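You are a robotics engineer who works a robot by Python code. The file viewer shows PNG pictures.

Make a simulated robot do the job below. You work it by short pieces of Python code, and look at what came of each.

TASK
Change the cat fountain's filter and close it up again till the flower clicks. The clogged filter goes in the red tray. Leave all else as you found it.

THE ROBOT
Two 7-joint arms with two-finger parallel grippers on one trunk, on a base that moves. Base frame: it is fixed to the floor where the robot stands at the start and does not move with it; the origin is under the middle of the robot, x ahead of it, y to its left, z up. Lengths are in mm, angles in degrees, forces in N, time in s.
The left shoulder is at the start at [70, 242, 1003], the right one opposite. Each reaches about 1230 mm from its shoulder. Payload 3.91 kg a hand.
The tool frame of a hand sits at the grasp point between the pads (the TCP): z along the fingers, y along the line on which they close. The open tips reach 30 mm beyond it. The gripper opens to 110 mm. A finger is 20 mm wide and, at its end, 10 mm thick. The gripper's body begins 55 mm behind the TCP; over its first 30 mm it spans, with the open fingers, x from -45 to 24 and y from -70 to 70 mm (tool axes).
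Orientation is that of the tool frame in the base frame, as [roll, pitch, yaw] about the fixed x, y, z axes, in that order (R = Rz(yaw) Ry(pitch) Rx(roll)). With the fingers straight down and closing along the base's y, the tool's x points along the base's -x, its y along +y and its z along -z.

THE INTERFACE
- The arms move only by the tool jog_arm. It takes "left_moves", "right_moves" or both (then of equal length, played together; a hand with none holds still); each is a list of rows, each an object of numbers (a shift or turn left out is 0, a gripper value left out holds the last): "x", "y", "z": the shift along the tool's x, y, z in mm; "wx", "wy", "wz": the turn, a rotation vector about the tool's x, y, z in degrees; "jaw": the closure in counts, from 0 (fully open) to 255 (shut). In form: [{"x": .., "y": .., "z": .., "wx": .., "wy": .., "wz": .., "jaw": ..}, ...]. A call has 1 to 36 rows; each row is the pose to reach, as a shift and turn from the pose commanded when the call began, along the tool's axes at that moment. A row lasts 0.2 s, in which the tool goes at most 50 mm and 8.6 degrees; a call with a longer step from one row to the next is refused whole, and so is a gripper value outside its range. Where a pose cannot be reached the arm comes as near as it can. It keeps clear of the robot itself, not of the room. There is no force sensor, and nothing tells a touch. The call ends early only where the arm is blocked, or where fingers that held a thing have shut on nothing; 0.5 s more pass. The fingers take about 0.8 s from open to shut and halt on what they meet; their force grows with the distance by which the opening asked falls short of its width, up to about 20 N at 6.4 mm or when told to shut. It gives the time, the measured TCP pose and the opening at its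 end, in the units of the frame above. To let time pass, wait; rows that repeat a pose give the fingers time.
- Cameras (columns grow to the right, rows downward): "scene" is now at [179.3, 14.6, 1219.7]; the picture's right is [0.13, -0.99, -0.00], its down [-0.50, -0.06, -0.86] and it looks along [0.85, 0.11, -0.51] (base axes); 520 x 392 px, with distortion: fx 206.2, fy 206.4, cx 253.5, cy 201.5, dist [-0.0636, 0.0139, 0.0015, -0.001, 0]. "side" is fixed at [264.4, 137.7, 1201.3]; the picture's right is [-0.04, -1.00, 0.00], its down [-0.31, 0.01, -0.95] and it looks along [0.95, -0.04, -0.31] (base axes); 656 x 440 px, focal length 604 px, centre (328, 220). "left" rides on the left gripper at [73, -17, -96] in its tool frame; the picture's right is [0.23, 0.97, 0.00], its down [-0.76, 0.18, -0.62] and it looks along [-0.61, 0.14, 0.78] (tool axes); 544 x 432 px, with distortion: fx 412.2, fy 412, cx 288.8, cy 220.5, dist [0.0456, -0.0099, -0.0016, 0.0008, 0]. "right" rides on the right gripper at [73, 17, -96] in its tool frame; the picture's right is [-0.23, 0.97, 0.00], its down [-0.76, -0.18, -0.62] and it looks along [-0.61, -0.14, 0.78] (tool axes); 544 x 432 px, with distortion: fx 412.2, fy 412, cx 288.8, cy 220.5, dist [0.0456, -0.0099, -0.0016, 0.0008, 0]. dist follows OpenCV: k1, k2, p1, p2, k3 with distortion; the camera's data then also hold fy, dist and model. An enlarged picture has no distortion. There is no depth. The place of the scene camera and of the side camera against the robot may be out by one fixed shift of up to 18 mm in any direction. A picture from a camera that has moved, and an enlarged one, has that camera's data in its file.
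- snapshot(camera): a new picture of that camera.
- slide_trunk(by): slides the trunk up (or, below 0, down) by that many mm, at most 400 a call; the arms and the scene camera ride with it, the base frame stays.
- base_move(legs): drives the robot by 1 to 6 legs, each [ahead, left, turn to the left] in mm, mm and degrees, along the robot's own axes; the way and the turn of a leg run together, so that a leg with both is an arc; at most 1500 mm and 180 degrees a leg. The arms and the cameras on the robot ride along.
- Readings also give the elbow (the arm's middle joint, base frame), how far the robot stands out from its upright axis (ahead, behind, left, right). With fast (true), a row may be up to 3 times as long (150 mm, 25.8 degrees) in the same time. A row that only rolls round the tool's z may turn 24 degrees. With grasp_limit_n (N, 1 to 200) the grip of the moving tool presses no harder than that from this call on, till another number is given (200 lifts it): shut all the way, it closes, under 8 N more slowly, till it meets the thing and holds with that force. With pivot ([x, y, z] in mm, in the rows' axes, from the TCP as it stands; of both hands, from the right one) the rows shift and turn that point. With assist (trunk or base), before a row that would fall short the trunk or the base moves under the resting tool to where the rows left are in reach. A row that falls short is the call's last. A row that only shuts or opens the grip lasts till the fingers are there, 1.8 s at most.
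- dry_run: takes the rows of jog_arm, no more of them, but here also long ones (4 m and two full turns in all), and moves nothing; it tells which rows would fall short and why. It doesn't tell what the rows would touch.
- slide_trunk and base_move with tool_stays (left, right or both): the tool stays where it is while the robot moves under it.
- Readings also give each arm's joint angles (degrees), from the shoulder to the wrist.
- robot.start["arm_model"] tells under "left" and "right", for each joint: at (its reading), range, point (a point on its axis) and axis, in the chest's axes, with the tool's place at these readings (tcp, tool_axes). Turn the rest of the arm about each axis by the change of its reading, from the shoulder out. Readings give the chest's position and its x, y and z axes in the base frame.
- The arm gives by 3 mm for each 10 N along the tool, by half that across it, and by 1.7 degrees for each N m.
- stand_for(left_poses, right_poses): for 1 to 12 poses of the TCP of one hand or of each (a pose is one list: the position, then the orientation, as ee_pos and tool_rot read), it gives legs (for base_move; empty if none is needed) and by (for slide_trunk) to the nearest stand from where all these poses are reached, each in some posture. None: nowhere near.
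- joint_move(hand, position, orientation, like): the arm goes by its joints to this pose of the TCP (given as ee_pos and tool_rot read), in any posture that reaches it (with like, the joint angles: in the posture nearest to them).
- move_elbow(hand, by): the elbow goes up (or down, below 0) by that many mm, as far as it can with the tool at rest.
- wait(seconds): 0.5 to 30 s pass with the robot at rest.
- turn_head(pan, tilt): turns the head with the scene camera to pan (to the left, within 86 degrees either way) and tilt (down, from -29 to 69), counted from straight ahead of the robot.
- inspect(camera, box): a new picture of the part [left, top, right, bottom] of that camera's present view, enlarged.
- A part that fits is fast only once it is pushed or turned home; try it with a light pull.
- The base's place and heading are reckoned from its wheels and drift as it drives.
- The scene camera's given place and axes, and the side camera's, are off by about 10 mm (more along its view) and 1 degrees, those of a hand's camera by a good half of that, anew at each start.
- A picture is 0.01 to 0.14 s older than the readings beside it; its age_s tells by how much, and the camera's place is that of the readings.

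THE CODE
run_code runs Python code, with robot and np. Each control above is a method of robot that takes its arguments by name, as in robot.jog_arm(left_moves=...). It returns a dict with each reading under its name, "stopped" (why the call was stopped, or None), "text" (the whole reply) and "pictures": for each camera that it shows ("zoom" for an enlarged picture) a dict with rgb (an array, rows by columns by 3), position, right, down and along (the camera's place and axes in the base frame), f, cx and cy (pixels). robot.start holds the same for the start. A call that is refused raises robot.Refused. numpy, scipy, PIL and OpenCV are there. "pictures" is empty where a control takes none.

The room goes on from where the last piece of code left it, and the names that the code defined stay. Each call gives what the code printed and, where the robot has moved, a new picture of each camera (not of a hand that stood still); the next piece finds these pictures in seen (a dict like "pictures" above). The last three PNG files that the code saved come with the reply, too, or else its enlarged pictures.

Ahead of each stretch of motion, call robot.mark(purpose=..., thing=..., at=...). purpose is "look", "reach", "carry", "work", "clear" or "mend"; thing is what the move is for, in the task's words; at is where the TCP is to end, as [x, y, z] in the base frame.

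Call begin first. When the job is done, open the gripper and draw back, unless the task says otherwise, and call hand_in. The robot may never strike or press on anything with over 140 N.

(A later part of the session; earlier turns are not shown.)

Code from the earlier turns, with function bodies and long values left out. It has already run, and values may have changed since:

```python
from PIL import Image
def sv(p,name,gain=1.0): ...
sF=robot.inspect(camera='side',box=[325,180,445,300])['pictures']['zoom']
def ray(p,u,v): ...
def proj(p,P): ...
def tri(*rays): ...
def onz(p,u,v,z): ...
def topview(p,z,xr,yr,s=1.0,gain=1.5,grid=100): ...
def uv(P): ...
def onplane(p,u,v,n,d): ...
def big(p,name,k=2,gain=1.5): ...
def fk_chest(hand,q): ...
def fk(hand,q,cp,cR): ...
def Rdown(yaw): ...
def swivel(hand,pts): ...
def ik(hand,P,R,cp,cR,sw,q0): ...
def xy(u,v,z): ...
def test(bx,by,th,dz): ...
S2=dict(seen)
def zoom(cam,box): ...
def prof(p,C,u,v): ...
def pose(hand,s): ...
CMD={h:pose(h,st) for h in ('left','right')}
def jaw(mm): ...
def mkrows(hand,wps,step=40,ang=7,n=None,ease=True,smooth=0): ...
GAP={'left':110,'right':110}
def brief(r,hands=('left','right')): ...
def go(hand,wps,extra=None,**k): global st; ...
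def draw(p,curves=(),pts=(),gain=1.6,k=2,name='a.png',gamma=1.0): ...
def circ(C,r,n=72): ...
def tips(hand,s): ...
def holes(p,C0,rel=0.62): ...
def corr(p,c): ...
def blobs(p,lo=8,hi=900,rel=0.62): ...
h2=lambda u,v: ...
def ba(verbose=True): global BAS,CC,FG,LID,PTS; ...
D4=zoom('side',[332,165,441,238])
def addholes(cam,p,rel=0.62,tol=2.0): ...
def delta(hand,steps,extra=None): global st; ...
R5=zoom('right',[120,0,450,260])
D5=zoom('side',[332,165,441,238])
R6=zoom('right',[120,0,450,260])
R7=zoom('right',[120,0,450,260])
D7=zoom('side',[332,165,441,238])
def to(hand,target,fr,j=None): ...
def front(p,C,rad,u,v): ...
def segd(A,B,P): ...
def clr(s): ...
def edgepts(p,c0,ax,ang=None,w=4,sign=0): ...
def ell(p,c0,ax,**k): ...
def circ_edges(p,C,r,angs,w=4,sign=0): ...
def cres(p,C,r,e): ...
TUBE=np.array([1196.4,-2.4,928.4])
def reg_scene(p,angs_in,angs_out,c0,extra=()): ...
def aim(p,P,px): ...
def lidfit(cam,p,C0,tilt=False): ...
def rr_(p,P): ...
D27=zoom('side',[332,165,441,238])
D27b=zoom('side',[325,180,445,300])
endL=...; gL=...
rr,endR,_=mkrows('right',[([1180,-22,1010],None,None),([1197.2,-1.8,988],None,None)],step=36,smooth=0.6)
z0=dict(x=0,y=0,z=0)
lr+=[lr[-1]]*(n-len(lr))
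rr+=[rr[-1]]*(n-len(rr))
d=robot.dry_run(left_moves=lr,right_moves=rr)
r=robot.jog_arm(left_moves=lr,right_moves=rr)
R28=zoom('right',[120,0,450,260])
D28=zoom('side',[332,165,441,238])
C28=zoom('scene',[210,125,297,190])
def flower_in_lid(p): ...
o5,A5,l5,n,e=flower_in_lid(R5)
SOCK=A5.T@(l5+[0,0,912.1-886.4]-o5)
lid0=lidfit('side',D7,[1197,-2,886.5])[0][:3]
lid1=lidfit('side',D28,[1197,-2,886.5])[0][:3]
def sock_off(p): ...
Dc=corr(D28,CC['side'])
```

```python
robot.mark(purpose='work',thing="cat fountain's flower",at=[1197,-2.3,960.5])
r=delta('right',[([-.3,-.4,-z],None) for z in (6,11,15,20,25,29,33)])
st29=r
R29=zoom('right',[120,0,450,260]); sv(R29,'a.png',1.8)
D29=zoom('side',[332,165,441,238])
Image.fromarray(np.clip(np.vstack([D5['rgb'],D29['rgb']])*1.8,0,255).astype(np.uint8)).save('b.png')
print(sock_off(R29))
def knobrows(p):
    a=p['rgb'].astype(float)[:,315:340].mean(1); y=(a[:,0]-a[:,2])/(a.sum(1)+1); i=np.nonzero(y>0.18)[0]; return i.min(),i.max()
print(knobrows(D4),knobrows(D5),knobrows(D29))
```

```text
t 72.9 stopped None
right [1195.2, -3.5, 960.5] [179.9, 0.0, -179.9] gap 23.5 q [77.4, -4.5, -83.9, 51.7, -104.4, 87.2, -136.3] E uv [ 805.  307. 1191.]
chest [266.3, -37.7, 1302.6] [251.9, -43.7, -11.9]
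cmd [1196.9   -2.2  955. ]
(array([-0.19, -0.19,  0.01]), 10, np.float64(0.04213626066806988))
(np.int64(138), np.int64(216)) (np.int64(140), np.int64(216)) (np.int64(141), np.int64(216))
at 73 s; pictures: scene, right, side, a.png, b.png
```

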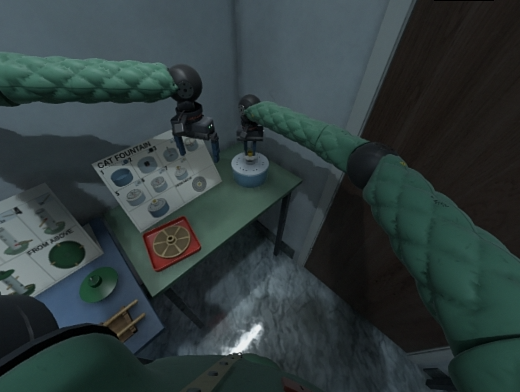

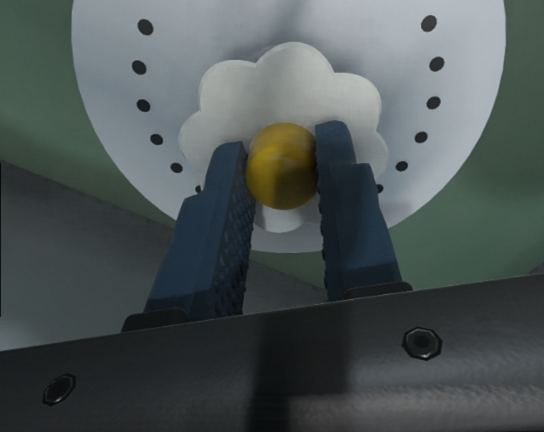

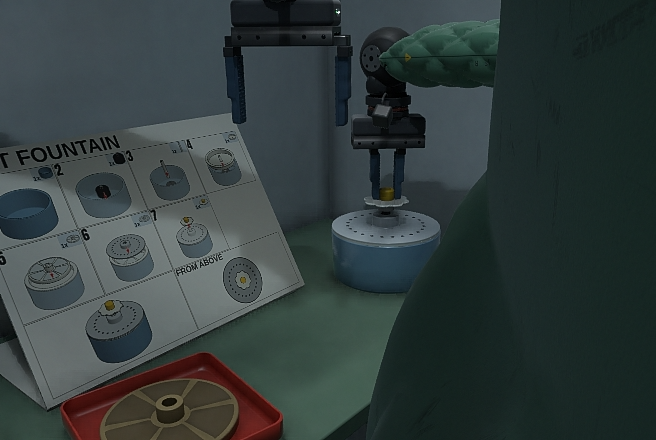

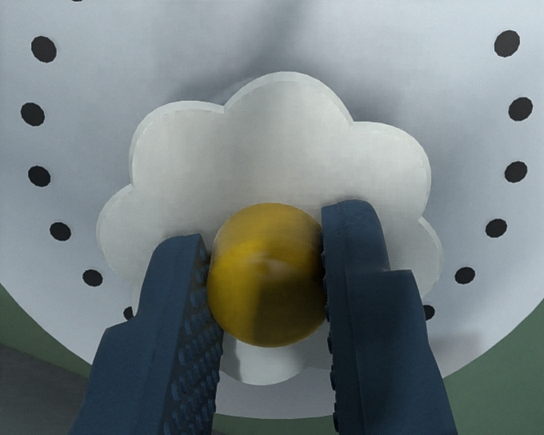

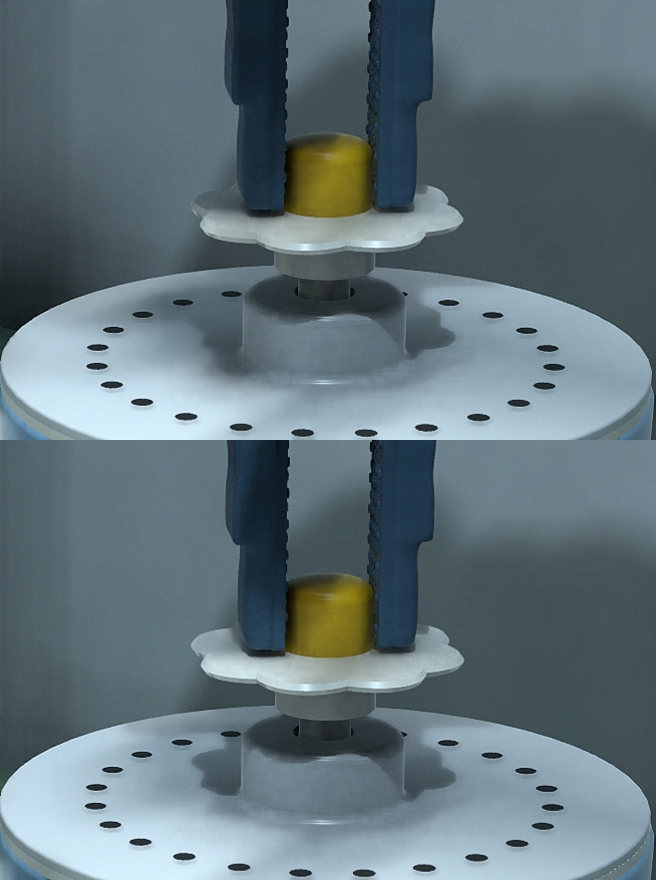

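```python
r=delta('right',[([0,0,-2.5],None),([0,0,-5],None)])
Dp=zoom('side',[332,165,441,238]); Rp=zoom('right',[120,0,450,260]); print('pressed',knobrows(Dp),sock_off(Rp))
r=delta('right',[([0,0,4],None),([0,0,8],None)])
robot.mark(purpose='work',thing="cat fountain's flower",at=[1197,-2.3,966])
r=delta('right',[([0,0,0],255),([0,0,1],255),([0,0,3],255),([0,0,5],255),([0,0,7],255)],extra=dict(grasp_limit_n=1.2))
R30=zoom('right',[120,0,450,260]); sv(R30,'a.png',1.8)
D30=zoom('side',[332,165,441,238])
Image.fromarray(np.clip(np.vstack([Dp['rgb'],D30['rgb']])*1.8,0,255).astype(np.uint8)).save('b.png')
print('pulled',knobrows(D30),sock_off(R30))
```

```text
t 73.5 stopped None
right [1195.5, -3.3, 960.4] [179.9, -0.1, -179.9] gap 23.4 q [77.4, -4.8, -83.9, 51.1, -104.4, 87.2, -136.6] E uv [ 802.  307. 1189.]
chest [265.4, -36.5, 1302.0] [251.9, -43.7, -11.9]
cmd [1196.9   -2.2  950. ]
pressed (np.int64(140), np.int64(216)) (array([ 0.08, -0.06, -0.03]), 10, np.float64(0.04057562200662641))
t 74.2 stopped None
right [1195.6, -1.7, 960.1] [180.0, -0.2, -179.9] gap 23.5 q [77.5, -4.6, -83.9, 51.4, -104.2, 87.3, -136.4] E uv [ 806.  307. 1188.]
chest [267.8, -37.7, 1300.6] [251.9, -43.7, -11.9]
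cmd [1196.9   -2.2  958. ]
t 75.5 stopped None
right [1196.1, -2.6, 967.1] [179.9, -0.1, -180.0] gap 24.3 q [77.3, -4.3, -82.7, 52.4, -105.2, 88.1, -136.1] E uv [ 811.  305. 1188.]
chest [267.3, -38.0, 1301.5] [251.9, -43.7, -11.9]
cmd [1196.9   -2.2  965. ]
pulled (np.int64(140), np.int64(216)) (array([-0.35, -0.53,  5.61]), 10, np.float64(0.05502520577923313))
at 76 s; pictures: scene, right, side, a.png, b.png
```

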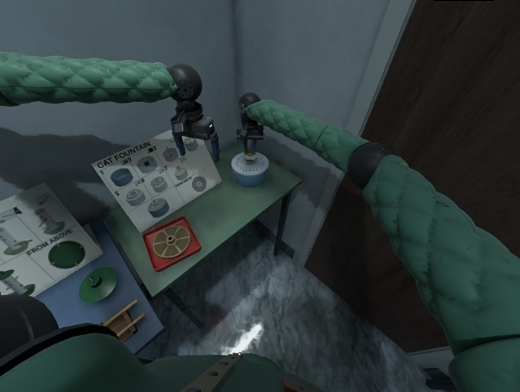

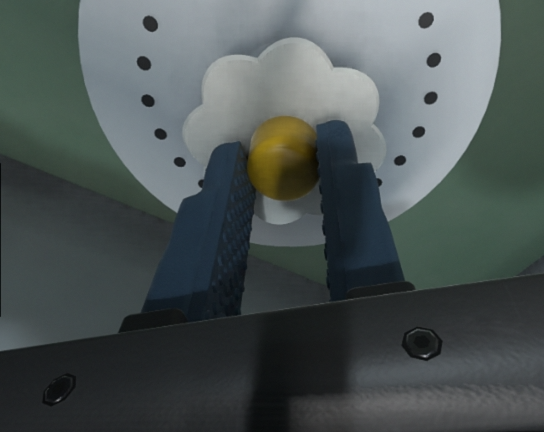

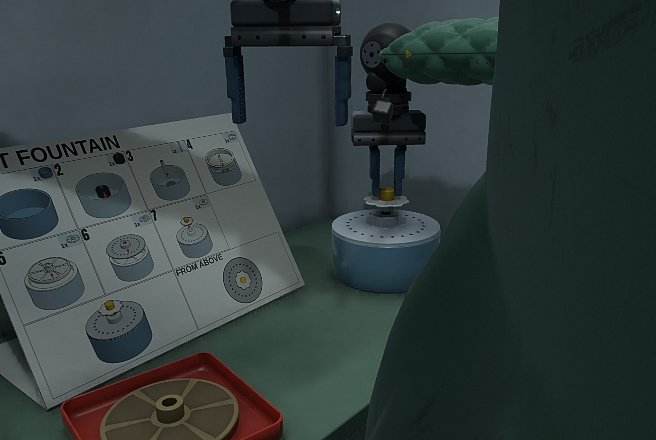

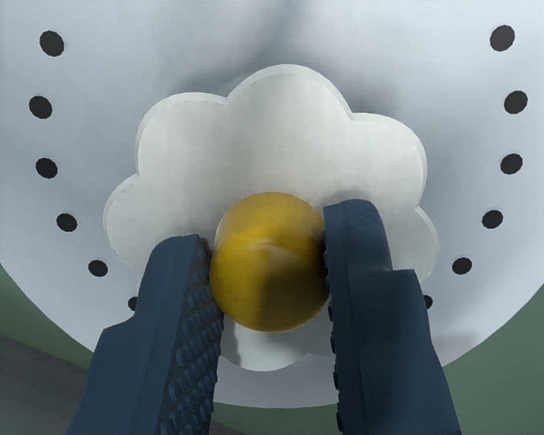

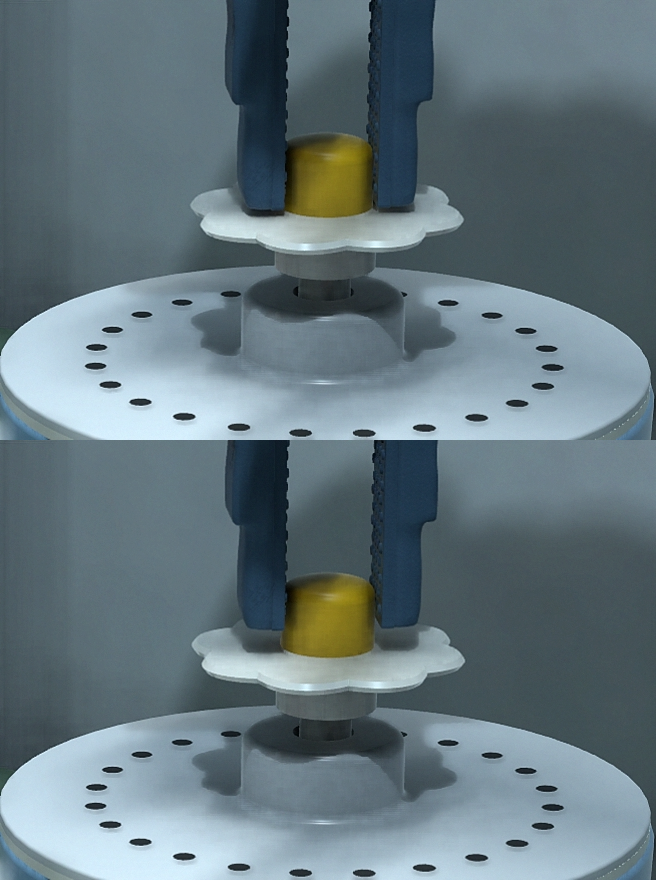

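```python
robot.mark(purpose='clear',thing="cat fountain's flower",at=[1040,-180,1080])
r=delta('right',[([0,0,0],jaw(55))])
assert r['right_finger_gap']>32
r=go('right',[([1196,-3,1005],None,75),([1040,-180,1080],None,110)],step=42,smooth=0.7,extra=dict(grasp_limit_n=200))
E1=zoom('side',[325,180,445,300]); E2=zoom('side',[332,165,441,238]); print(knobrows(E2),knobrows(D4),lidfit('side',E2,[1197,-2,886.5],True))
Image.fromarray(np.clip(np.vstack([sF['rgb'],E1['rgb']])*1.7,0,255).astype(np.uint8)).save('a.png')
Es=robot.snapshot(camera='side')['pictures']['side']; Ec=robot.snapshot(camera='scene')['pictures']['scene']
Image.fromarray(np.clip(np.vstack([S2['side']['rgb'],Es['rgb']])*1.7,0,255).astype(np.uint8)).save('b.png')
Image.fromarray(np.clip(np.hstack([S2['scene']['rgb'],Ec['rgb']])*1.7,0,255).astype(np.uint8)).save('c.png')
```

```text
t 76.3 stopped None
right [1195.9, -3.6, 966.1] [179.9, -0.2, -180.0] gap 55.1 q [77.3, -4.3, -82.7, 52.3, -105.2, 88.2, -136.2] E uv [ 811.  305. 1188.]
chest [267.2, -38.3, 1301.5] [251.9, -43.7, -11.9]
cmd [1196.9   -2.2  965. ]
t 78.9 stopped None
right [1038.7, -181.8, 1080.7] [-179.8, 0.4, 179.9] gap 109.5 q [79.5, 23.6, -78.5, 94.2, -100.0, 97.6, -123.0] E uv [ 921.   70. 1215.]
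chest [267.1, -40.1, 1301.0] [251.9, -43.8, -11.9]
cmd [1040. -180. 1080.]
(np.int64(133), np.int64(216)) (np.int64(138), np.int64(216)) (array([1196.62,   -2.01,  886.36,    2.42,    0.03,   -0.02]), 21, np.float64(0.026986522301620703))
at 79 s; pictures: scene, right, side, a.png, b.png, c.png
```

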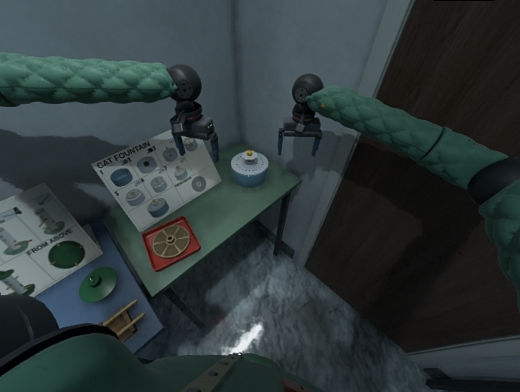

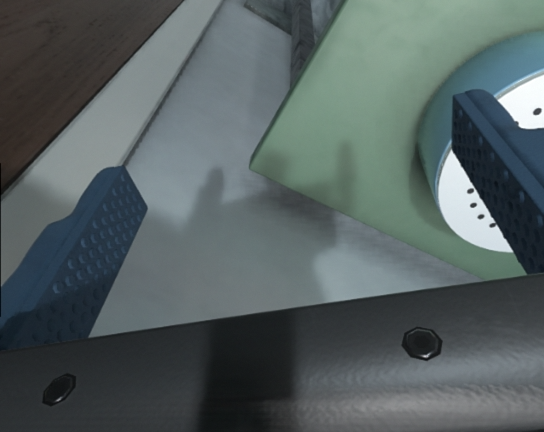

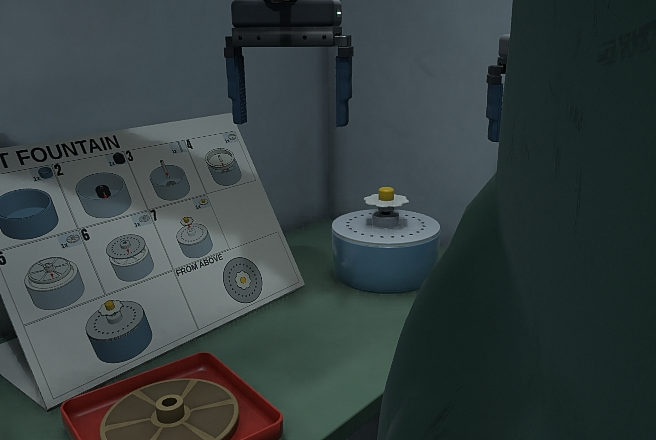

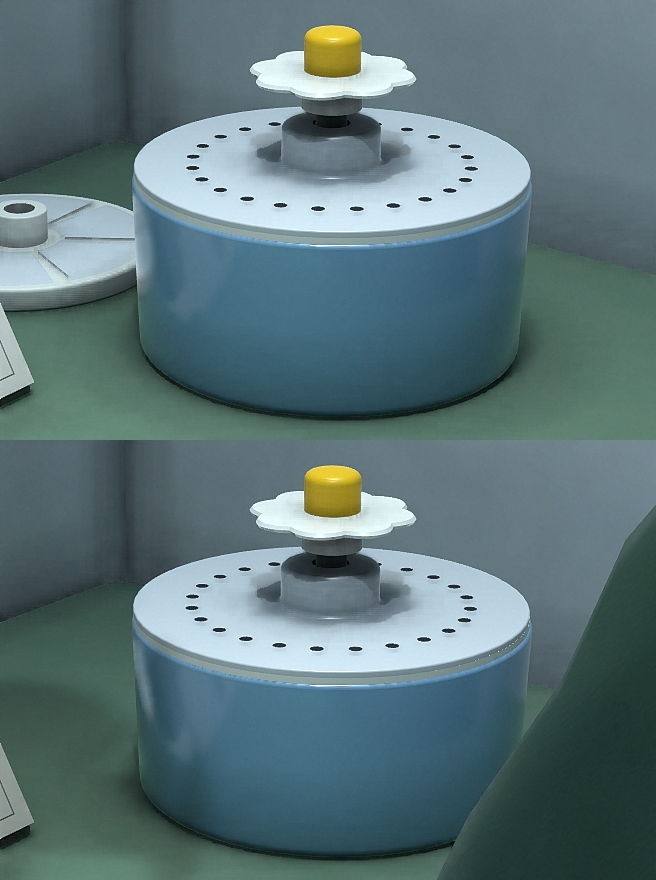

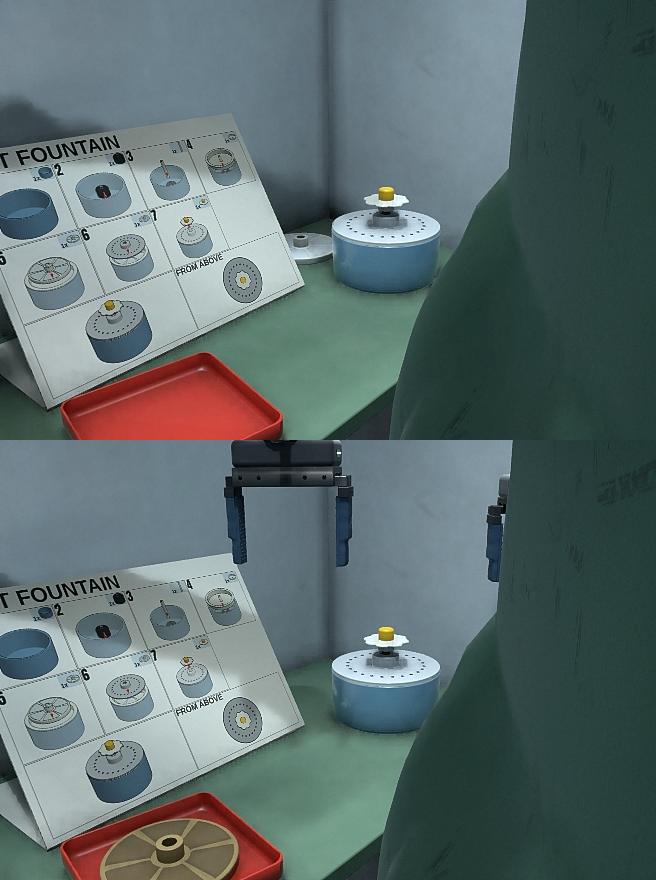

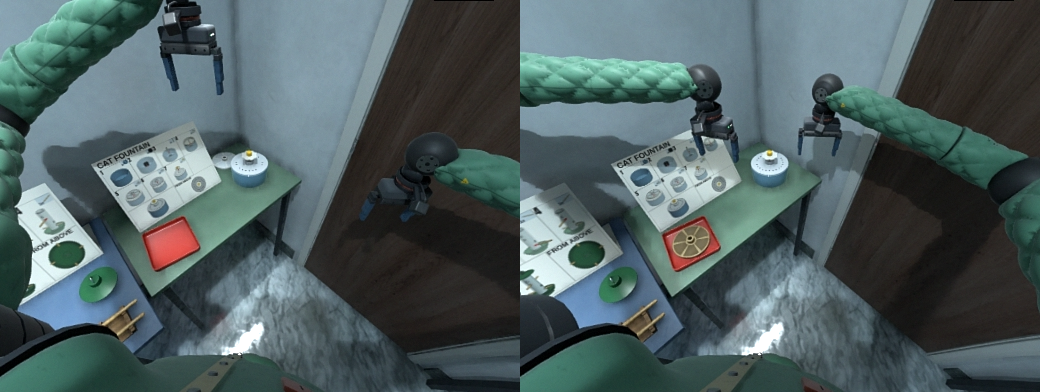

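Request:
hand_in()

```text
Handed in.
```

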